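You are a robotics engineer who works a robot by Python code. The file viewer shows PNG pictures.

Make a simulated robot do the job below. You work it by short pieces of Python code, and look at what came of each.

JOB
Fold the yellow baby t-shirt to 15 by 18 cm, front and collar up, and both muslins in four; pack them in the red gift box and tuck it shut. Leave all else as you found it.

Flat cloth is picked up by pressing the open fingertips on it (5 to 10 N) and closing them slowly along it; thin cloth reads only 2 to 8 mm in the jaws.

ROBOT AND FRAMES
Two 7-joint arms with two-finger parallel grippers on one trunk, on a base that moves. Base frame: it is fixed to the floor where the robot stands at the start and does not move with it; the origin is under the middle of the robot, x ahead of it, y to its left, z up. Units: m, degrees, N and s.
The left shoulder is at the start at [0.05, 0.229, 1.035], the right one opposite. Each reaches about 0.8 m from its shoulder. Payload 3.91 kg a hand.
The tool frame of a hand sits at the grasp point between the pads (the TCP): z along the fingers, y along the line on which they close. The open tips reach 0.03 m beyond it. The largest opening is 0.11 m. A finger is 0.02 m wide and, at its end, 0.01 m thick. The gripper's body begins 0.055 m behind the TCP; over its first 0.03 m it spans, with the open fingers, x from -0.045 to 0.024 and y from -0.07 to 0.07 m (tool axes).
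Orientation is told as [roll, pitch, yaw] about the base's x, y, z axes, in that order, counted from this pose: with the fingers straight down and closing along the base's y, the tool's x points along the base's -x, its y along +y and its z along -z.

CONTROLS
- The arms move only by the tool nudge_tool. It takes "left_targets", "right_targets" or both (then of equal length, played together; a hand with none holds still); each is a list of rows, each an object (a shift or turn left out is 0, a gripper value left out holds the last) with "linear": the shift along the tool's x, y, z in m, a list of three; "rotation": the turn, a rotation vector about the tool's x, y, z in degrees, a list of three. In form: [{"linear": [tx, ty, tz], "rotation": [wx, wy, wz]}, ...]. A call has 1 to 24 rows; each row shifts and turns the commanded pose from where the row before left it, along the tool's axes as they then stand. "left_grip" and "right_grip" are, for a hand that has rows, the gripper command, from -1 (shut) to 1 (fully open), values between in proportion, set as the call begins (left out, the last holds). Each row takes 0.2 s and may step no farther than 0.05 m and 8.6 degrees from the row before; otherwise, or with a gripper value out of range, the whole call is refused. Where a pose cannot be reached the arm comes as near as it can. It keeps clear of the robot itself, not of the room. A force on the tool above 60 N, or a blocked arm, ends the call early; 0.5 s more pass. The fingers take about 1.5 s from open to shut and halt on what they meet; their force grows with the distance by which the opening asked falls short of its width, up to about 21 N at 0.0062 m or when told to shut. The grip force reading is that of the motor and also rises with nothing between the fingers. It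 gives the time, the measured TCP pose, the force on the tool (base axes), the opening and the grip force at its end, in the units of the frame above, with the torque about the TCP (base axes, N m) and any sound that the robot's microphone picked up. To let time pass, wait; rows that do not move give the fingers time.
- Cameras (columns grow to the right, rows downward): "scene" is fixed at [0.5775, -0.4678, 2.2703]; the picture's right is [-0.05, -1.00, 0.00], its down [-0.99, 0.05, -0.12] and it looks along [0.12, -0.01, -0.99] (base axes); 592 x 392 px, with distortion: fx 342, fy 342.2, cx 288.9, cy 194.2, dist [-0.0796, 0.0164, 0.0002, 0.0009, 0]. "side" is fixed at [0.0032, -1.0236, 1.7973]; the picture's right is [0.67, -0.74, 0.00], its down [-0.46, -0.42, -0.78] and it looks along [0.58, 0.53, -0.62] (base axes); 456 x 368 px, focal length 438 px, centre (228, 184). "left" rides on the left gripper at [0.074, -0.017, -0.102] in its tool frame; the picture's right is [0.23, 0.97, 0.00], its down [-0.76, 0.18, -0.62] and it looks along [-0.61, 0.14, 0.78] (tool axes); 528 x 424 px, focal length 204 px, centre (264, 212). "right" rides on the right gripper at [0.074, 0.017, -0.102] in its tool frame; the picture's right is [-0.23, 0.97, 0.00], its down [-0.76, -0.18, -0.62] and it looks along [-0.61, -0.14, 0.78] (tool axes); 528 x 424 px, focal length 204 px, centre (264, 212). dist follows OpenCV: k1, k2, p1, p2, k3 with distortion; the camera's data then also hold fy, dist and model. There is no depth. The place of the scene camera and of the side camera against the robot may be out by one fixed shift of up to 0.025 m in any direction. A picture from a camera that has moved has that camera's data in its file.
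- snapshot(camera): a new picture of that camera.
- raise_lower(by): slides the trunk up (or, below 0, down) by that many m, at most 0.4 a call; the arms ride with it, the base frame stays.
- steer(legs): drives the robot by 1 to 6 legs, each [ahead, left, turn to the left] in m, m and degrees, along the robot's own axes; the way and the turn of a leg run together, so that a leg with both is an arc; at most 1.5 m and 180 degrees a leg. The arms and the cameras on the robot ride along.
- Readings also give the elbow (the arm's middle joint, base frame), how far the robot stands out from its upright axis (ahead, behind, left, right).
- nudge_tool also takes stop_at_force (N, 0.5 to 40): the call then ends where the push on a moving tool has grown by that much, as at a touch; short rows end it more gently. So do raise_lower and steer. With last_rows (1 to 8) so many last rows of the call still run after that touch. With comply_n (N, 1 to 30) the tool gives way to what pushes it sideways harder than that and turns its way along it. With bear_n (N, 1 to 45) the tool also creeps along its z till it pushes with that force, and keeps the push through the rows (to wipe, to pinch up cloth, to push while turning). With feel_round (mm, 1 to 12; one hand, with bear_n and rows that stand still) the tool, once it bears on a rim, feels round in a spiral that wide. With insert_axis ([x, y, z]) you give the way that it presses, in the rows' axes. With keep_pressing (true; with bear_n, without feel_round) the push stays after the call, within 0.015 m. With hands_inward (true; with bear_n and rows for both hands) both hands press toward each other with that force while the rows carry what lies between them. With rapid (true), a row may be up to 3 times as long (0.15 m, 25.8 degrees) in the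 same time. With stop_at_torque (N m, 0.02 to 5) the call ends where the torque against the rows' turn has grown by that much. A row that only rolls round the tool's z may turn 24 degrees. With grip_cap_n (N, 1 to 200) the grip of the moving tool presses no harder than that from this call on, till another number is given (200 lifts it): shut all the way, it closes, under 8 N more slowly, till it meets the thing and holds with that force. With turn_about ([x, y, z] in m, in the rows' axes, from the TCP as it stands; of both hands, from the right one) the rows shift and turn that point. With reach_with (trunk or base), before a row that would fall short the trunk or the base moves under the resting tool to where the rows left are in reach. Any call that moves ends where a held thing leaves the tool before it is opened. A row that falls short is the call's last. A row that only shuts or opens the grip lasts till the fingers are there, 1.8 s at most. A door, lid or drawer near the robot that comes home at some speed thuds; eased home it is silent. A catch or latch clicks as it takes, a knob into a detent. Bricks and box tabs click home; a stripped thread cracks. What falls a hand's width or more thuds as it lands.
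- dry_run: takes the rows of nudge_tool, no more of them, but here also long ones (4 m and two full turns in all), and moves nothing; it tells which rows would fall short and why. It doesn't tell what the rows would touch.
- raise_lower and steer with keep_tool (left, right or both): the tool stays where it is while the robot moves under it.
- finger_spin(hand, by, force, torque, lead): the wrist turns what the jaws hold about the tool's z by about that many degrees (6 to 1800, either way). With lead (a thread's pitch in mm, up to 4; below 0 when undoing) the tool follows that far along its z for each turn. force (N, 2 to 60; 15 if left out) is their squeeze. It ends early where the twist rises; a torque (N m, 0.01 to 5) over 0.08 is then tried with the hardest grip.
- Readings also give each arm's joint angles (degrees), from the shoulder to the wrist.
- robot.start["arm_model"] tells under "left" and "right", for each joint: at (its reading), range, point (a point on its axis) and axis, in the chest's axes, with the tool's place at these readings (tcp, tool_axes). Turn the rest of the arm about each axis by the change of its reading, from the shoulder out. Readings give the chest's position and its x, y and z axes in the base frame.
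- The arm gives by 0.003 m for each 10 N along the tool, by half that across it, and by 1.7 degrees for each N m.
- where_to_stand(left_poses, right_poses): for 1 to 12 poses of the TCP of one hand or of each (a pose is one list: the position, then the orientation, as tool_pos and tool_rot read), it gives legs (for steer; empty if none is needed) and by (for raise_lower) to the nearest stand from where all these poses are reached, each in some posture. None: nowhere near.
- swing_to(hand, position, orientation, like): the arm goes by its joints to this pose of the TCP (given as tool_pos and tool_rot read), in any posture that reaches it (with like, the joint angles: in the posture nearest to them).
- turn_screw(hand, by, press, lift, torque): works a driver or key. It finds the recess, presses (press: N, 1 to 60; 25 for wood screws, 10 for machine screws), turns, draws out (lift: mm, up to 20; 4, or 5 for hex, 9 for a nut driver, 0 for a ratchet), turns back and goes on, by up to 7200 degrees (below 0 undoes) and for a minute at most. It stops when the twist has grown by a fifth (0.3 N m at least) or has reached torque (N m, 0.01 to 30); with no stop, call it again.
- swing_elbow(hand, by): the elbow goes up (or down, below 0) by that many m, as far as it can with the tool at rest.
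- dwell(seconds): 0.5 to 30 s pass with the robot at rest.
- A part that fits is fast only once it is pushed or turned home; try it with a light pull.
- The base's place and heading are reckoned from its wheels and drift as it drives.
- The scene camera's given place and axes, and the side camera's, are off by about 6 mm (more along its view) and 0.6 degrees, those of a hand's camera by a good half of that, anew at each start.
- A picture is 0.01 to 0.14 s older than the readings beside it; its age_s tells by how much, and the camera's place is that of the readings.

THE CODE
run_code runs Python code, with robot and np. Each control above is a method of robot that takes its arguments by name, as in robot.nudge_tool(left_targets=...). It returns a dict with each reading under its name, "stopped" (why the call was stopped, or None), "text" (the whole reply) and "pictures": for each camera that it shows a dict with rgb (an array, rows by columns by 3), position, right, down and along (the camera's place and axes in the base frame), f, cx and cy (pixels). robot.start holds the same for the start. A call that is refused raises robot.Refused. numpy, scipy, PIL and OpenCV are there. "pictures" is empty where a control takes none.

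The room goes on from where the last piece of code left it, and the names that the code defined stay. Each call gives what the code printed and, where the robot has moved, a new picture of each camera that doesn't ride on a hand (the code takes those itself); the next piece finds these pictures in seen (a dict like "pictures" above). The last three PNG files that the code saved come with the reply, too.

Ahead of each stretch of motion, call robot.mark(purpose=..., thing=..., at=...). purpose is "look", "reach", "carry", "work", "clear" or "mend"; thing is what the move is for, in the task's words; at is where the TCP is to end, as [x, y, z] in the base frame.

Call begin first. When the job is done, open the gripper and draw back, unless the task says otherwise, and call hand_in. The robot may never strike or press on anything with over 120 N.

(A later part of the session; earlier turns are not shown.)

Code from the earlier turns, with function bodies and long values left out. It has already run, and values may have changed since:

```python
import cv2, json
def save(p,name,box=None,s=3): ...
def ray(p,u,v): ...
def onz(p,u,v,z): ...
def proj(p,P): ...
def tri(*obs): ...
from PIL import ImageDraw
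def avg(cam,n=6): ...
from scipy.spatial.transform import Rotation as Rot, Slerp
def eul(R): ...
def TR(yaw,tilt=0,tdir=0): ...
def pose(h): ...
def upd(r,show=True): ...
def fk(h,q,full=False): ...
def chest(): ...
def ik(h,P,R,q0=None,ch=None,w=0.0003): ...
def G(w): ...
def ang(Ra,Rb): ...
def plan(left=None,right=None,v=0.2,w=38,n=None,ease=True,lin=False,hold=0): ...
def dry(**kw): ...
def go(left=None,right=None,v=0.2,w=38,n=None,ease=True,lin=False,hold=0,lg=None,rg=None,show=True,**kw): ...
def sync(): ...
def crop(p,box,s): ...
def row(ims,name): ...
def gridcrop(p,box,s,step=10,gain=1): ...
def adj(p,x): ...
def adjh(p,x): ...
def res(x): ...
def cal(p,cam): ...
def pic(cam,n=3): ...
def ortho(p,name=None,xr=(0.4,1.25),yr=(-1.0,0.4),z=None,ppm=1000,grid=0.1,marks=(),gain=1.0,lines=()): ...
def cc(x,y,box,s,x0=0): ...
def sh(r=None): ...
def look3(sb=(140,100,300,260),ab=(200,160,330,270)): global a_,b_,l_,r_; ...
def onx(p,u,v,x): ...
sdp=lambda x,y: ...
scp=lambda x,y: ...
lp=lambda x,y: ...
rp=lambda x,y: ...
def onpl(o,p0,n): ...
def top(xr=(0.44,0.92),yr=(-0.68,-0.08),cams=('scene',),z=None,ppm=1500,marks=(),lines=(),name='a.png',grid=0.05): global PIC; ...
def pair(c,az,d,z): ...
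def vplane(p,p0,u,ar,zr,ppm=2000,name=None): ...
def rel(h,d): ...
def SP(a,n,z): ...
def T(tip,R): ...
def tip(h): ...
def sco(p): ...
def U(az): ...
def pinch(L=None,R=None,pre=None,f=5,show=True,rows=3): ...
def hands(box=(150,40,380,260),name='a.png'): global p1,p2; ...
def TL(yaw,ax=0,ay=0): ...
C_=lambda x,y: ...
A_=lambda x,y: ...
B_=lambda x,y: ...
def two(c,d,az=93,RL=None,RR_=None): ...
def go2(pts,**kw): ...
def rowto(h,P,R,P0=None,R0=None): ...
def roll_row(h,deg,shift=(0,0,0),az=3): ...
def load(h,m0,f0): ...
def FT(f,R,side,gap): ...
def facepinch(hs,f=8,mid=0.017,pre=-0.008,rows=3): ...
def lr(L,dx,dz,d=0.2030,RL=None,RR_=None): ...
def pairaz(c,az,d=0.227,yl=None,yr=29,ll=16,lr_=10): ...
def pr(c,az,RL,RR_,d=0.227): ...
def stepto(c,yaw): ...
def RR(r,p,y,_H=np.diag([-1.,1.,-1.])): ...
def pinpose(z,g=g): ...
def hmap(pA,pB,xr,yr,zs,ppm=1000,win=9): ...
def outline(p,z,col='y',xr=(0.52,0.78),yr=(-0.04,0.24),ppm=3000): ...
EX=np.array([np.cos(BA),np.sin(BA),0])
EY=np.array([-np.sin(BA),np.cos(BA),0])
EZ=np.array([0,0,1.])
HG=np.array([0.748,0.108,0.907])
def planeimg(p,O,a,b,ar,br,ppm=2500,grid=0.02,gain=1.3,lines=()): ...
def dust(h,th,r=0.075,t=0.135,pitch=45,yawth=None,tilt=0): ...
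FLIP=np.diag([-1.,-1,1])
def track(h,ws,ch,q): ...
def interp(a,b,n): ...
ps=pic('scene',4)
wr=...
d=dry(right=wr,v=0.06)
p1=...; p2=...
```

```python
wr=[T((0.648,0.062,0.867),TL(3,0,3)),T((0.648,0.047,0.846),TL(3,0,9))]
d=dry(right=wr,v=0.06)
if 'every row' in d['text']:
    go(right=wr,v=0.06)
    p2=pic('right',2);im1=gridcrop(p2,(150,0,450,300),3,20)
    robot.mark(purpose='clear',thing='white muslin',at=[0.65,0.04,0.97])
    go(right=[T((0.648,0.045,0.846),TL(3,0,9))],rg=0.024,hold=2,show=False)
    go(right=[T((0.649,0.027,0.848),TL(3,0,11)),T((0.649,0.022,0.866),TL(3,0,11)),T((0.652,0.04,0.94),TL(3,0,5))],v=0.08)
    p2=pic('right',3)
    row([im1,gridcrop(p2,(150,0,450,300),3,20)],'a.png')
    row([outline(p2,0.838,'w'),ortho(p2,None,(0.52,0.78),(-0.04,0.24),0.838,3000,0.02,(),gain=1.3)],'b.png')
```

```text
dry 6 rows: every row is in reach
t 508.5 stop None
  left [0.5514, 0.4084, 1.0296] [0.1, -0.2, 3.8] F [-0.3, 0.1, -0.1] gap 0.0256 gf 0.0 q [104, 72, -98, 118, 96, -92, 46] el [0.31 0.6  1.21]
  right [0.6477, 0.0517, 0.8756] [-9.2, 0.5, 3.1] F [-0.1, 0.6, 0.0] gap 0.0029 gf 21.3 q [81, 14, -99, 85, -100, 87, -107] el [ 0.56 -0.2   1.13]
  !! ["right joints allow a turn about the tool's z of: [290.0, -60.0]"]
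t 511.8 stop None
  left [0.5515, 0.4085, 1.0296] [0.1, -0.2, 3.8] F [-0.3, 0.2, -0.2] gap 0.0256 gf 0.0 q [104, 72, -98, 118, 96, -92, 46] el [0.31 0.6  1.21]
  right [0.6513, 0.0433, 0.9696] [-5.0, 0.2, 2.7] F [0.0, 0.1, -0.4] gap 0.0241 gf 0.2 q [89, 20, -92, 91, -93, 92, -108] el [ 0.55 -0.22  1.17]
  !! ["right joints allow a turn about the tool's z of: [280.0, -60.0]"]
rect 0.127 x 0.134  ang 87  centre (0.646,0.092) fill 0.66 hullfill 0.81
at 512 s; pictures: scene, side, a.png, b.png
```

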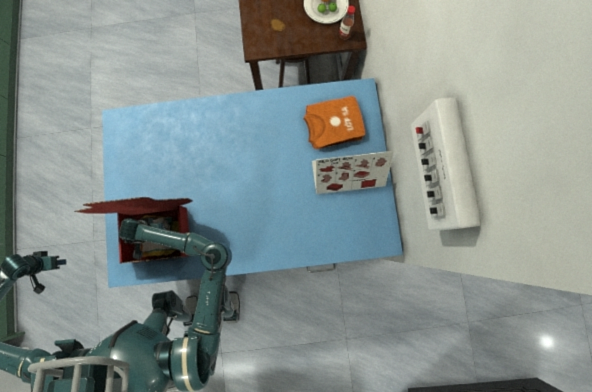

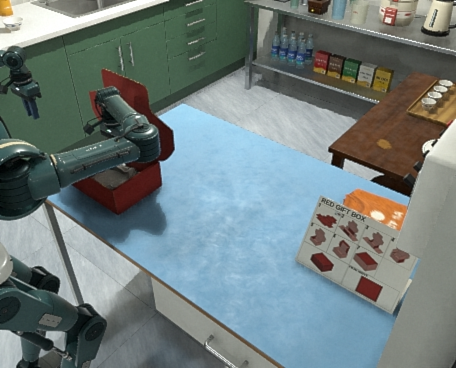

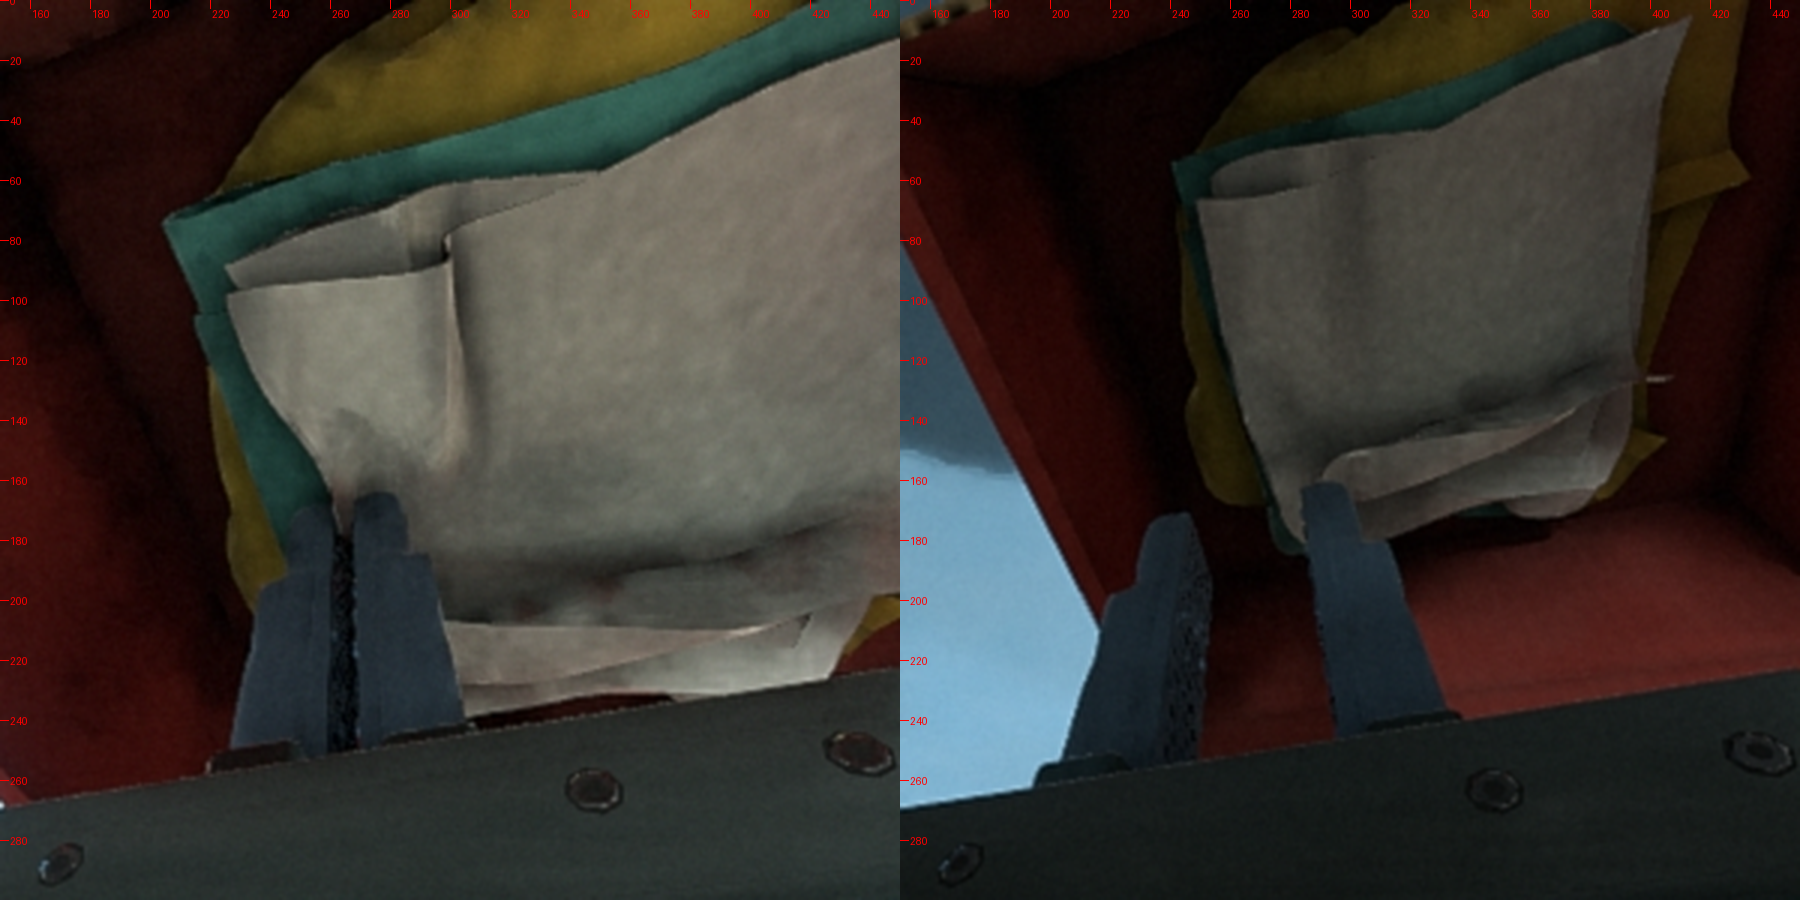

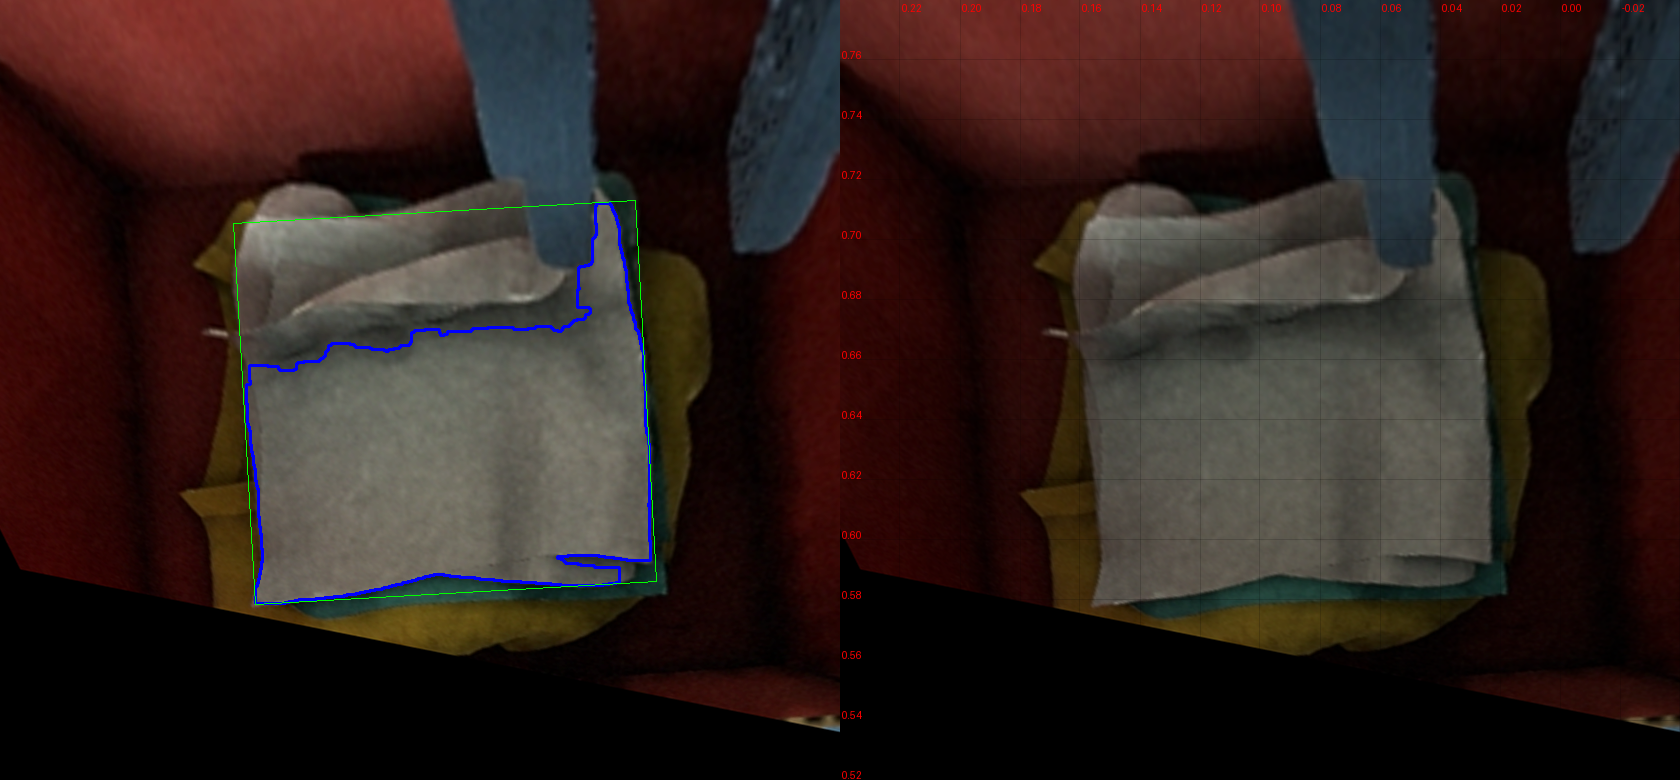

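```python
p2=pic('right',6);p1=pic('left',6);ps=pic('scene',6)
row([gridcrop(p2,(260,90,430,210),6,10,2.2),gridcrop(p1,(0,90,120,210),6,10,1.6)],'a.png')
row([ortho(p1,None,(0.56,0.76),(0.0,0.2),0.838,4000,0.02,(),gain=1.6),ortho(ps,None,(0.56,0.76),(0.0,0.2),0.838,4000,0.02,(),gain=1.6)],'b.png')
```

```text
at 512 s; pictures: a.png, b.png
```

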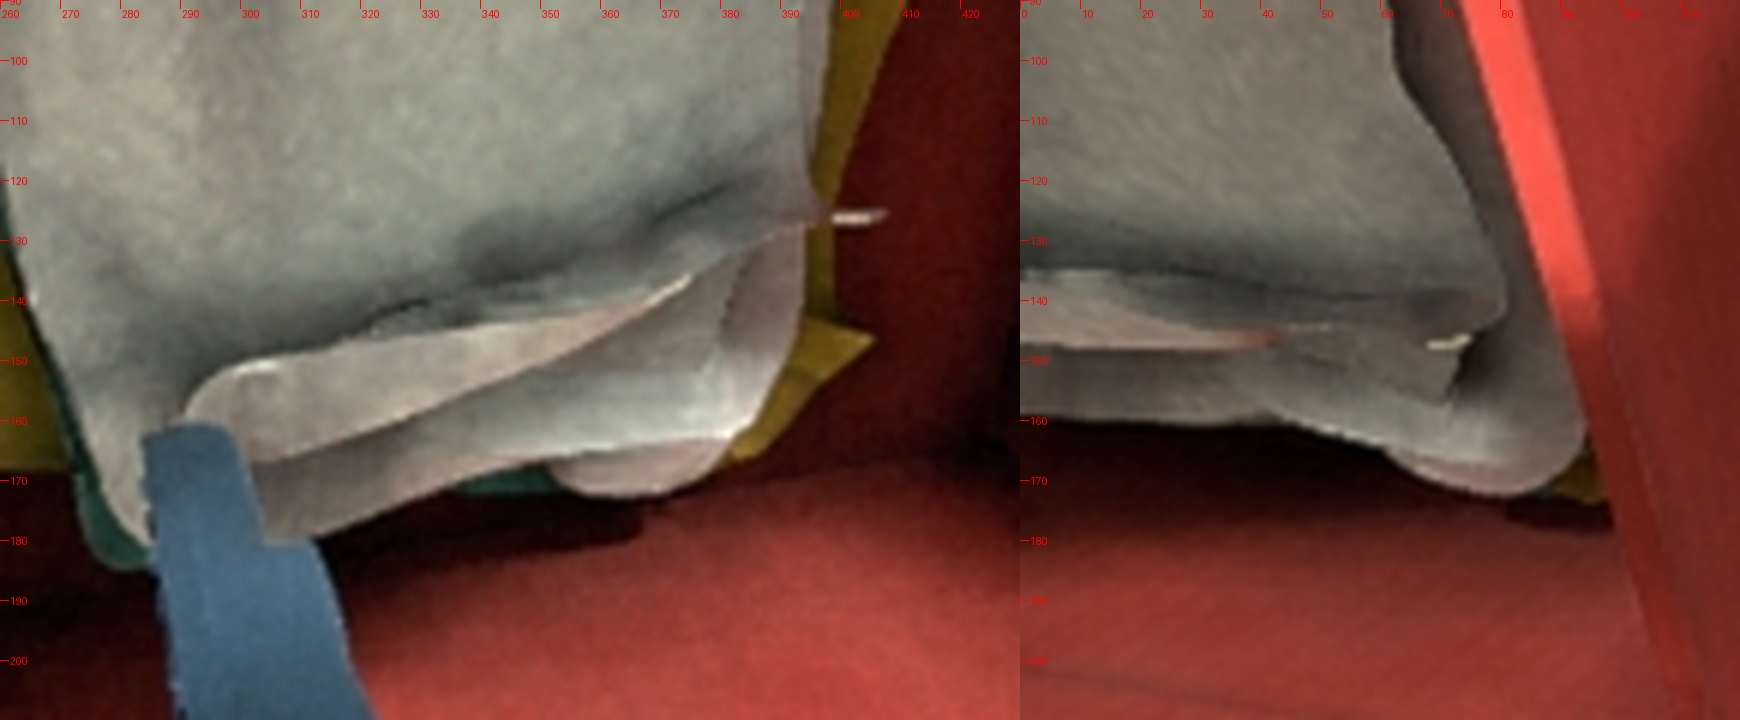

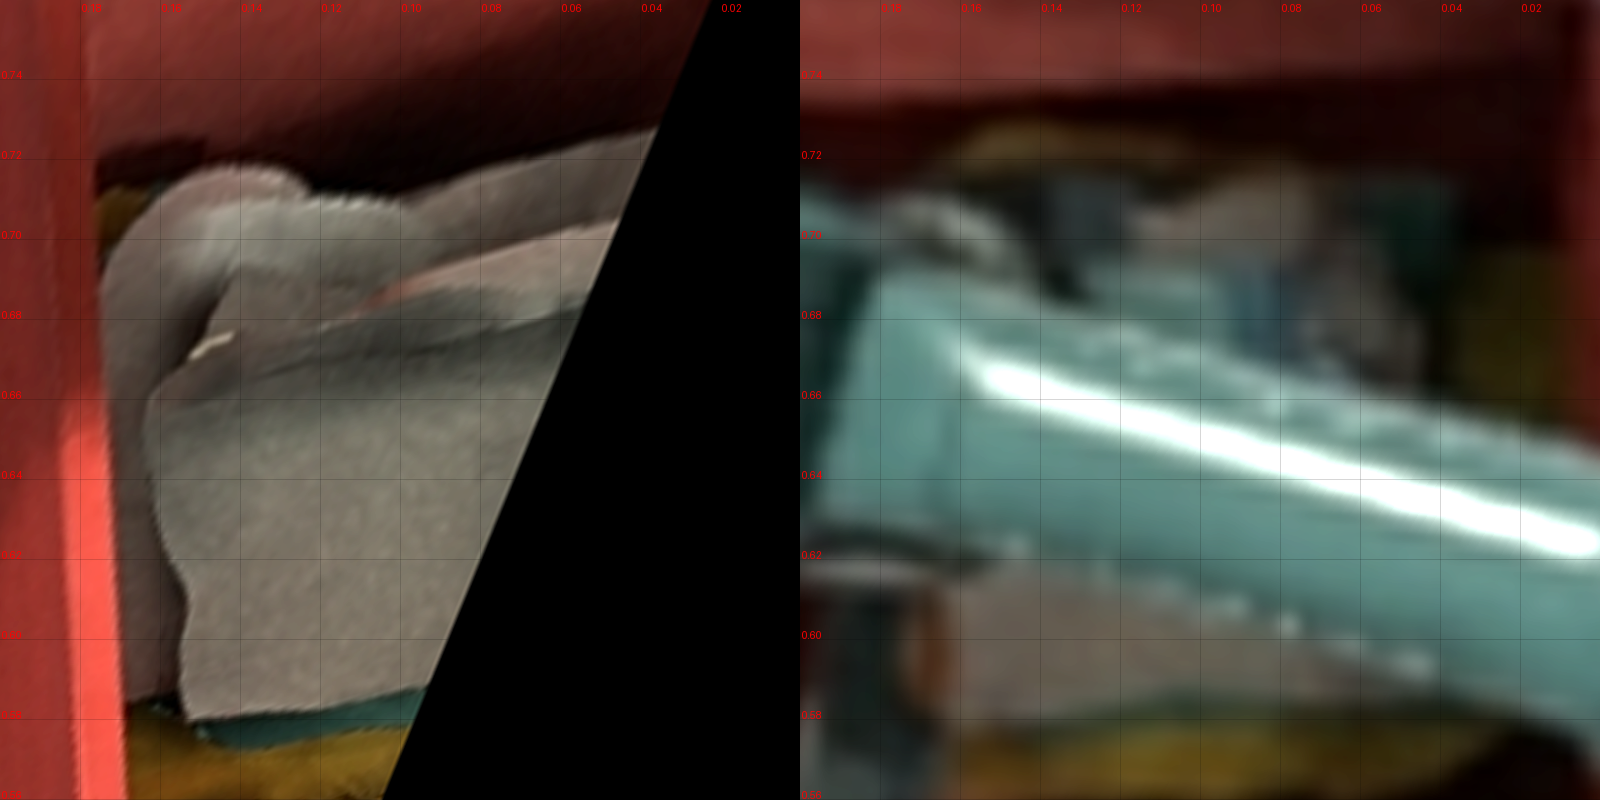

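```python
print(tri((p2,407.5,125.3),(p1,68,147.5)))
print(tri((p2,398.5,126),(p1,75,146)))
print(tri((p2,375,136),(p1,43,145.5)))
print(tri((p2,378,151),(p1,71,156.5)))
print(tri((p2,365,172.5),(p1,80,172.5)))
print(tri((p2,350,166),(p1,61,164.5)))
print(tri((p2,413.5,5),(p1,76,76)))
gridcrop(p1,(0,50,120,190),7,10,1.6).save('a.png')
```

```text
(array([0.6603, 0.161 , 0.8608]), [0.0003, 0.0003])
(array([0.6646, 0.1596, 0.8469]), [0.0001, 0.0001])
(array([0.6644, 0.1328, 0.8648]), [0.0004, 0.0004])
(array([0.689 , 0.1457, 0.8426]), [0.0013, 0.0013])
(array([0.7245, 0.1408, 0.8283]), [0.0005, 0.0005])
(array([0.7108, 0.1209, 0.8347]), [0.0017, 0.0017])
(array([0.5777, 0.1636, 0.8196]), [0.0005, 0.0005])
at 512 s; pictures: a.png
```

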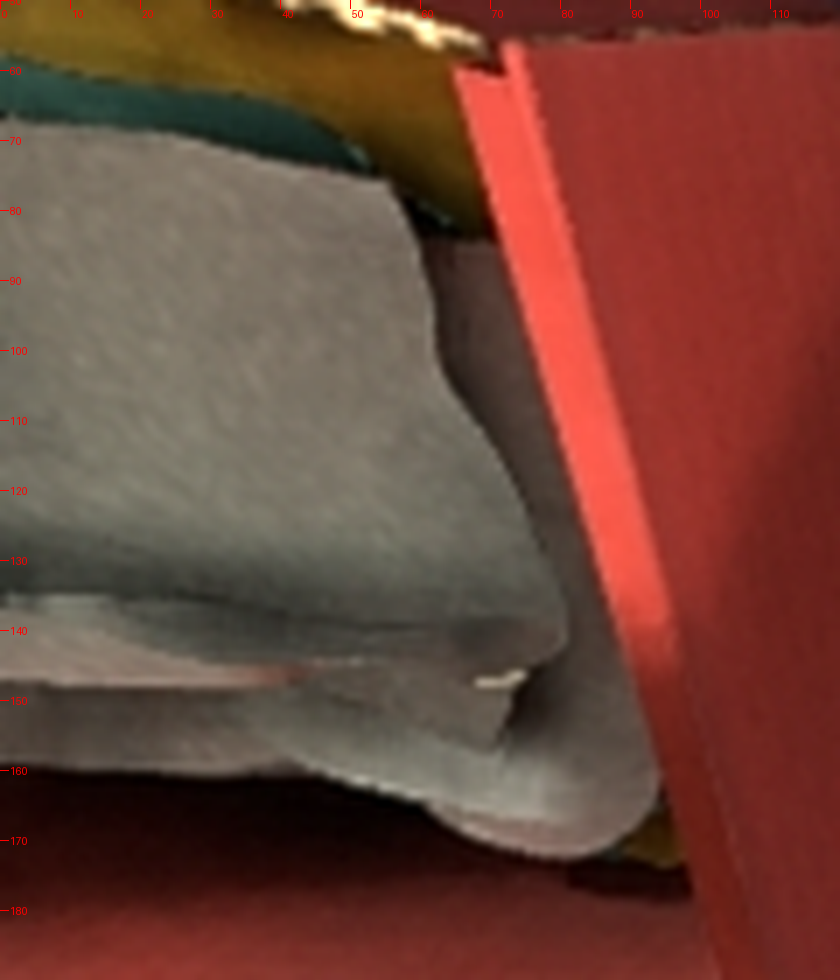

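```python
Rb=TL(3,-10,0)
wr=[T((0.636,0.098,0.885),TL(3,-8,1)),T((0.632,0.110,0.846),Rb),T((0.650,0.111,0.841),Rb),T((0.695,0.113,0.840),Rb)]
d=dry(right=wr,v=0.08)
if 'every row' in d['text']:
    robot.mark(purpose='mend',thing='white muslin',at=[float(x) for x in wr[-1][0]])
    go(right=wr,v=0.08,rg=0.045)
    p2=pic('right',3);p1=pic('left',3)
    row([gridcrop(p2,(130,20,430,280),3.3,20,1.6),gridcrop(p1,(0,50,120,190),6,10,1.6)],'a.png')
```

```text
dry 13 rows: every row is in reach
t 514.7 stop None
  left [0.5515, 0.4084, 1.0296] [0.1, -0.2, 3.8] F [-0.4, 0.2, -0.1] gap 0.0256 gf 0.1 q [104, 72, -98, 118, 96, -92, 46] el [0.31 0.6  1.21]
  right [0.6895, 0.1131, 0.8697] [-0.4, -9.8, 2.9] F [0.1, 0.1, -0.2] gap 0.045 gf 0.0 q [80, 8, -98, 77, -108, 75, -107] el [ 0.56 -0.16  1.12]
  !! ["right joints allow a turn about the tool's z of: [310.0, -60.0]"]
at 515 s; pictures: scene, side, a.png
```

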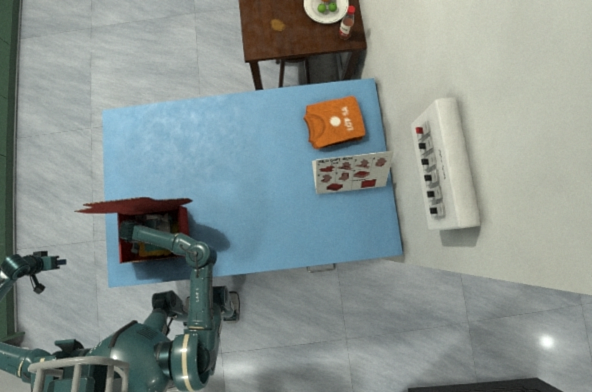

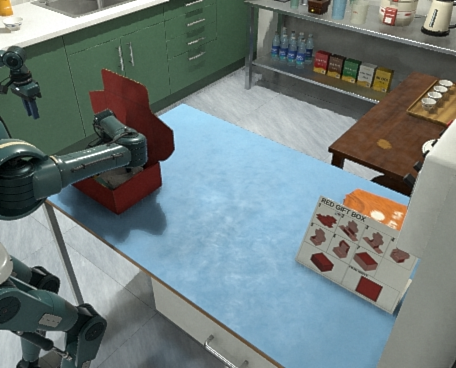

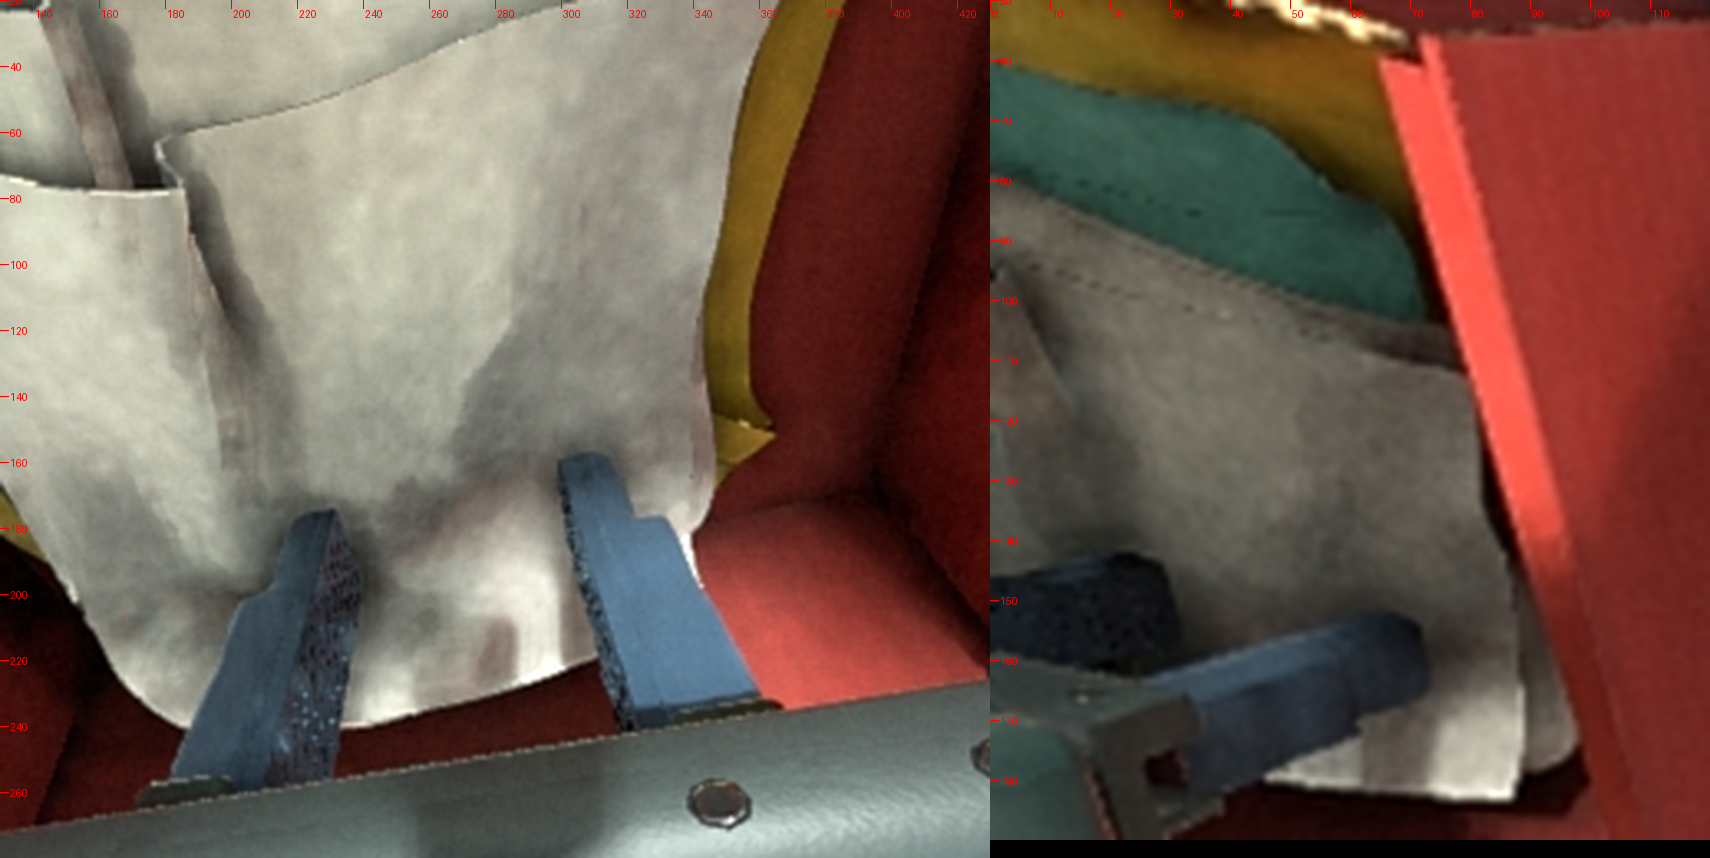

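```python
wr=[T((0.692,0.112,0.865),TL(3,-9,0)),T((0.665,0.085,0.93),TL(3,-4,0)),T((0.66,0.07,0.955),TL(3,-2,0))]
robot.mark(purpose='clear',thing='white muslin',at=[float(x) for x in wr[-1][0]])
go(right=wr,v=0.1)
p2=pic('right',5);p1=pic('left',5)
row([gridcrop(p2,(160,0,420,210),4,20,1.8),gridcrop(p1,(0,50,120,190),6,10,1.6)],'a.png')
row([ortho(p2,None,(0.54,0.78),(-0.02,0.22),0.835,3600,0.02,(),gain=1.8),ortho(p1,None,(0.54,0.78),(-0.02,0.22),0.835,3600,0.02,(),gain=1.6)],'b.png')
```

```text
t 516.8 stop None
  left [0.5514, 0.4084, 1.0296] [0.1, -0.2, 3.8] F [-0.3, 0.1, 0.0] gap 0.0256 gf 0.0 q [104, 72, -98, 118, 96, -92, 46] el [0.31 0.6  1.21]
  right [0.6586, 0.0695, 0.9854] [-0.1, -2.2, 3.2] F [0.2, -0.1, -0.3] gap 0.045 gf 0.2 q [89, 18, -90, 90, -93, 89, -108] el [ 0.56 -0.22  1.18]
  !! ["right joints allow a turn about the tool's z of: [280.0, -60.0]"]
at 517 s; pictures: scene, side, a.png, b.png
```

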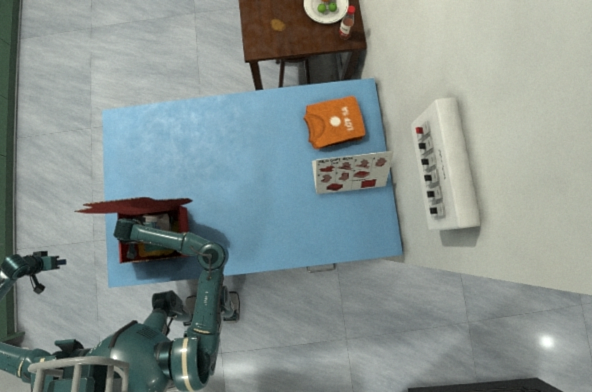

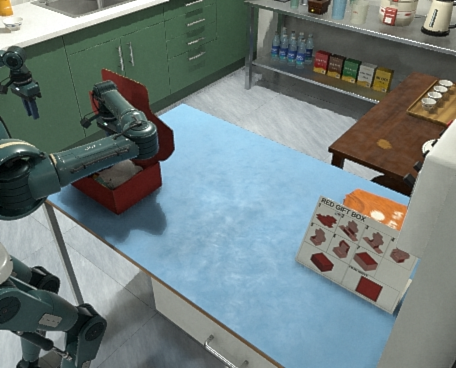

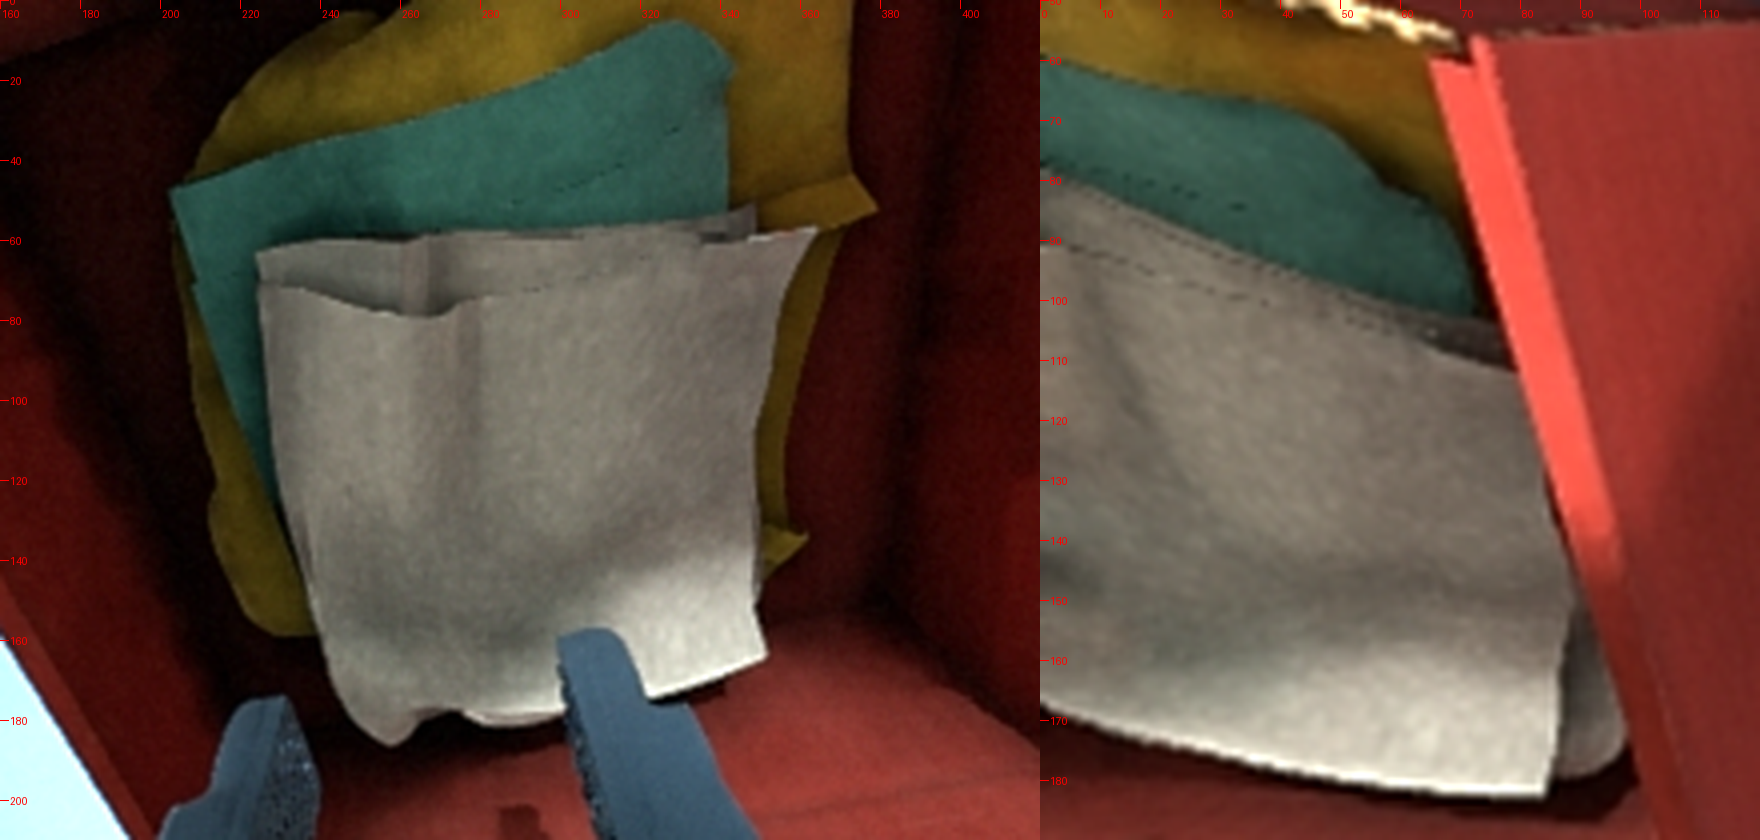

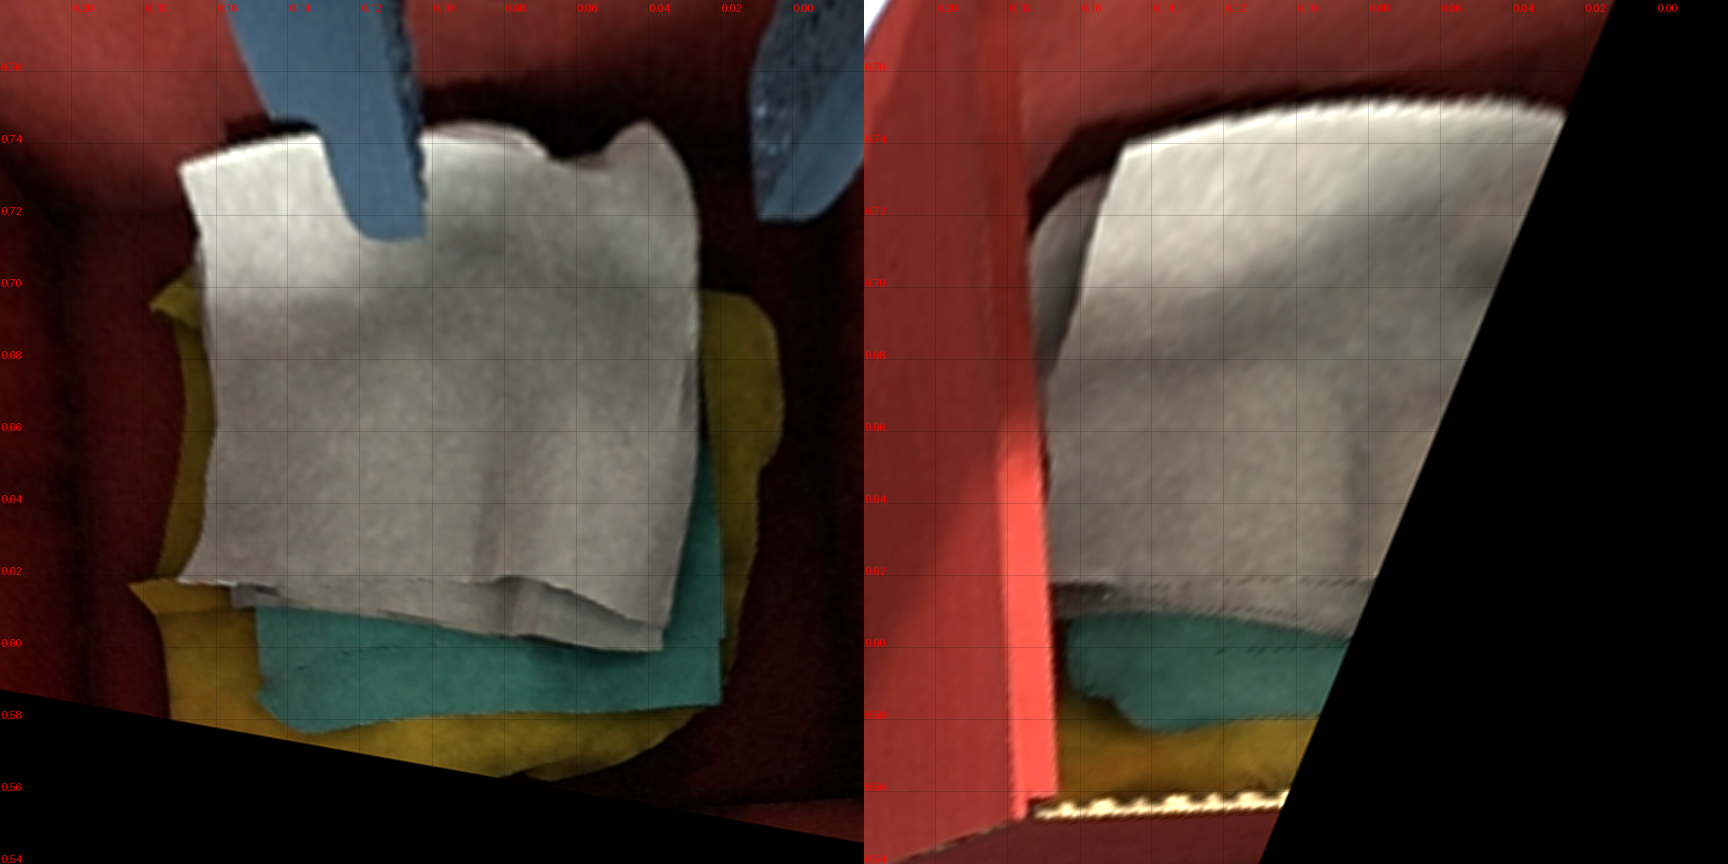

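```python
print(tri((p2,351.5,164),(p1,84,182.5)))
from scipy.spatial import cKDTree
from matplotlib.path import Path as MPath
```

```text
(array([0.7223, 0.1628, 0.8536]), [0.0002, 0.0002])
Traceback (most recent call last):
  File "code247", line 4, in <module>
    from matplotlib.path import Path as MPath
ModuleNotFoundError: No module named 'matplotlib'
at 517 s; pictures: none, as the robot has not moved
```

```python
from scipy.spatial import cKDTree
def fillpoly(poly,st=0.004):
    poly=np.array(poly,np.float32);lo=poly.min(0);hi=poly.max(0)
    g=[(a,b) for a in np.arange(lo[0],hi[0]+1e-6,st) for b in np.arange(lo[1],hi[1]+1e-6,st) if cv2.pointPolygonTest(poly*1000,(float(a*1000),float(b*1000)),False)>=0]
    for i in range(len(poly)):
        a,b=poly[i],poly[(i+1)%len(poly)];n=int(np.linalg.norm(b-a)/st)+1;g+=[tuple(a+(b-a)*k/n) for k in range(n)]
    return np.array(g)
DUSTP=[(0,0.002),(0.02,0.008),(0.042,0.02),(0.062,0.04),(0.082,0.066),(0.094,0.085),(0.094,0.158),(0.007,0.188),(0,0.19)]
TUCKP=[(-0.115,0),(0.115,0),(0.115,0.062),(0.11,0.073),(0.097,0.079),(-0.097,0.079),(-0.11,0.073),(-0.115,0.062)]
_D=fillpoly(DUSTP);_T=fillpoly(TUCKP);_L=fillpoly([(-0.118,0),(0.118,0),(0.118,0.198),(-0.118,0.198)])
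_S=fillpoly([(-0.2,-0.107),(0,-0.107),(0,0),(-0.2,0)]);_F=fillpoly([(-0.128,-0.107),(0.128,-0.107),(0.128,0),(-0.128,0)])
def boxpts(tilt=0,dr=0,dl=0,tk=0,O=None):
    O=HG if O is None else O;Q=Rot.from_rotvec(-EY*np.radians(tilt)).as_matrix();o={}
    o['lid']=O+(_L[:,:1]*EY+_L[:,1:]*EZ)@Q.T
    for nm,sg,th in(('dr',-1,dr),('dl',1,dl)):
        a=np.radians(th);o[nm]=O+(sg*0.118*EY+_D[:,:1]*(sg*EY*np.cos(a)-EX*np.sin(a))+_D[:,1:]*EZ)@Q.T
    a=np.radians(tk);o['tk']=O+(0.198*EZ+_T[:,:1]*EY+_T[:,1:]*(EZ*np.cos(a)-EX*np.sin(a)))@Q.T
    o['wall']=np.vstack([O+_S[:,:1]*EX+_S[:,1:]*EZ+s*EY for s in(-0.128,-0.119,0.119,0.128)]+[O+_F[:,:1]*EY+_F[:,1:]*EZ+s*EX for s in(0,-0.199)])
    return o
def handboxes(h,gap):
    cy=-0.017 if h=='left' else 0.017;g=gap/2
    B={'body':((-0.045,-0.07,-0.115),(0.024,0.07,-0.055)),'wrist':((-0.045,-0.045,-0.235),(0.045,0.045,-0.115)),'cam':((0.045,cy-0.023,-0.135),(0.102,cy+0.023,-0.08))}
    B['f+']=((-0.01,g,0.0),(0.01,g+0.012,0.03));B['f-']=((-0.01,-g-0.012,0.0),(0.01,-g,0.03))
    B['F+']=((-0.012,g,-0.055),(0.012,g+0.02,0.005));B['F-']=((-0.012,-g-0.02,-0.055),(0.012,-g,0.005))
    return B
def clear(h,P,R,gap,bp):
    res={}
    for k,pts in bp.items():
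        q=(pts-P)@R;best=(9,None)
        for nm,(lo,hi) in handboxes(h,gap).items():
            dd=np.linalg.norm(np.maximum(np.maximum(np.array(lo)-q,q-np.array(hi)),0),axis=1).min()
            if dd<best[0]: best=(round(float(dd),3),nm)
        res[k]=best
    return res
def pathclear(gaps,bp,**kw):
    o=plan(**kw)
    for h in o:
        rows,Ps,Rs=o[h];w={}
        for i,(P,R) in enumerate(zip(Ps,Rs)):
            for k,v in clear(h,P,R,gaps[h],bp(i/(len(Ps)-1)) if callable(bp) else bp).items():
                if k not in w or v[0]<w[k][0]: w[k]=v+(i,)
        print(h,len(rows),w)
HG=np.array([0.743,0.104,0.907])
def dustw(h,th,back=0,**k):
    k.setdefault('pitch',35);k.setdefault('r',0.072)
    P,R=dust(h,th,**k);R=R@FLIP;return (P-R[:,2]*back,R)
preR=dustw('right',0,0.08);preL=dustw('left',0,0.08)
wr=[(np.array([0.645,-0.02,1.065]),TR(-22,8,92)),(np.array([0.672,-0.135,1.11]),TR(-60,24,92)),preR]
wl=[(np.array([0.60,0.39,1.075]),TR(30,10,-88)),(np.array([0.665,0.36,1.105]),TR(66,24,-88)),preL]
print(preR[0],preL[0])
pathclear({'left':0.045,'right':0.045},boxpts(),left=wl,right=wr,v=0.16)
d=dry(left=wl,right=wr,v=0.16)
```

```text
[ 0.75452298 -0.1316045   1.10753216] [0.73147702 0.3396045  1.10753216]
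left 15 {'lid': (0.095, 'f+', 15), 'dr': (0.329, 'f+', 15), 'dl': (0.023, 'f-', 13), 'tk': (0.099, 'cam', 13), 'wall': (0.177, 'f-', 0)}
right 15 {'lid': (0.038, 'body', 4), 'dr': (0.021, 'f+', 13), 'dl': (0.089, 'body', 0), 'tk': (0.031, 'body', 5), 'wall': (0.072, 'f-', 0)}
dry 15 rows: every row is in reach
at 517 s; pictures: scene, side
```

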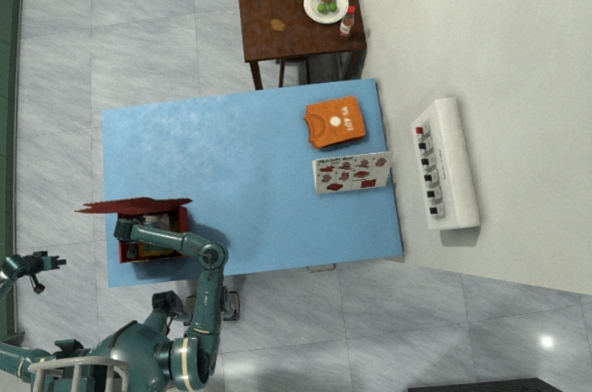

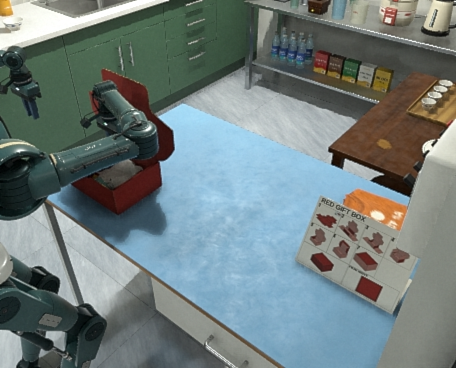

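```python
robot.mark(purpose='reach',thing='dust flaps of the red gift box',at=[float(x) for x in dustw('right',0)[0]])
go(left=wl,right=wr,v=0.16,lg=0.045,rg=0.045)
p1=pic('left',4);p2=pic('right',4);ps=pic('scene',4);pd=pic('side',4)
def drawbox(p,bp,box,s,gain=1.3,step=20,keys=None):
    I=gridcrop(p,box,s,step,gain);d=ImageDraw.Draw(I,'RGBA')
    for k,n in(('lid',4),('dr',0),('dl',0),('tk',0)):
        if keys and k not in keys: continue
        base={'lid':_L,'dr':_D,'dl':_D,'tk':_T}[k];hull=cv2.convexHull((base*1000).astype(np.float32),returnPoints=False).ravel()
        P=bp[k][hull];P=np.vstack([np.linspace(P[i],P[(i+1)%len(P)],12) for i in range(len(P))])
        ok=((P-p['position'])@p['along'])>0.02;uv=(proj(p,P)-box[:2])*s
        for i in range(len(P)-1):
            if ok[i] and ok[i+1]: d.line([tuple(uv[i]),tuple(uv[i+1])],fill=(0,255,255,170))
    return I
bp=boxpts()
row([drawbox(p1,bp,(100,0,430,280),2.8),drawbox(p2,bp,(100,0,430,280),2.8)],'a.png')
row([drawbox(ps,bp,(60,170,220,280),6),drawbox(pd,bp,(50,50,210,220),5)],'b.png')
```

```text
t 520.3 stop None
  left [0.7314, 0.3399, 1.1078] [0.0, 35.3, 92.7] F [0.6, 0.8, 1.6] gap 0.0454 gf 0.0 q [100, 45, -92, 66, 127, -85, 111] el [0.44 0.52 1.22]
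  right [0.7559, -0.1315, 1.1079] [-0.4, 35.0, -87.6] F [0.4, -0.4, -1.2] gap 0.045 gf 0.1 q [92, 46, -77, 70, -62, 89, -62] el [ 0.49 -0.35  1.19]
  !! ["left joints allow a turn about the tool's z of: [290.0, -80.0]", "right joints allow a turn about the tool's z of: [260.0, -110.0]"]
at 520 s; pictures: scene, side, a.png, b.png
```

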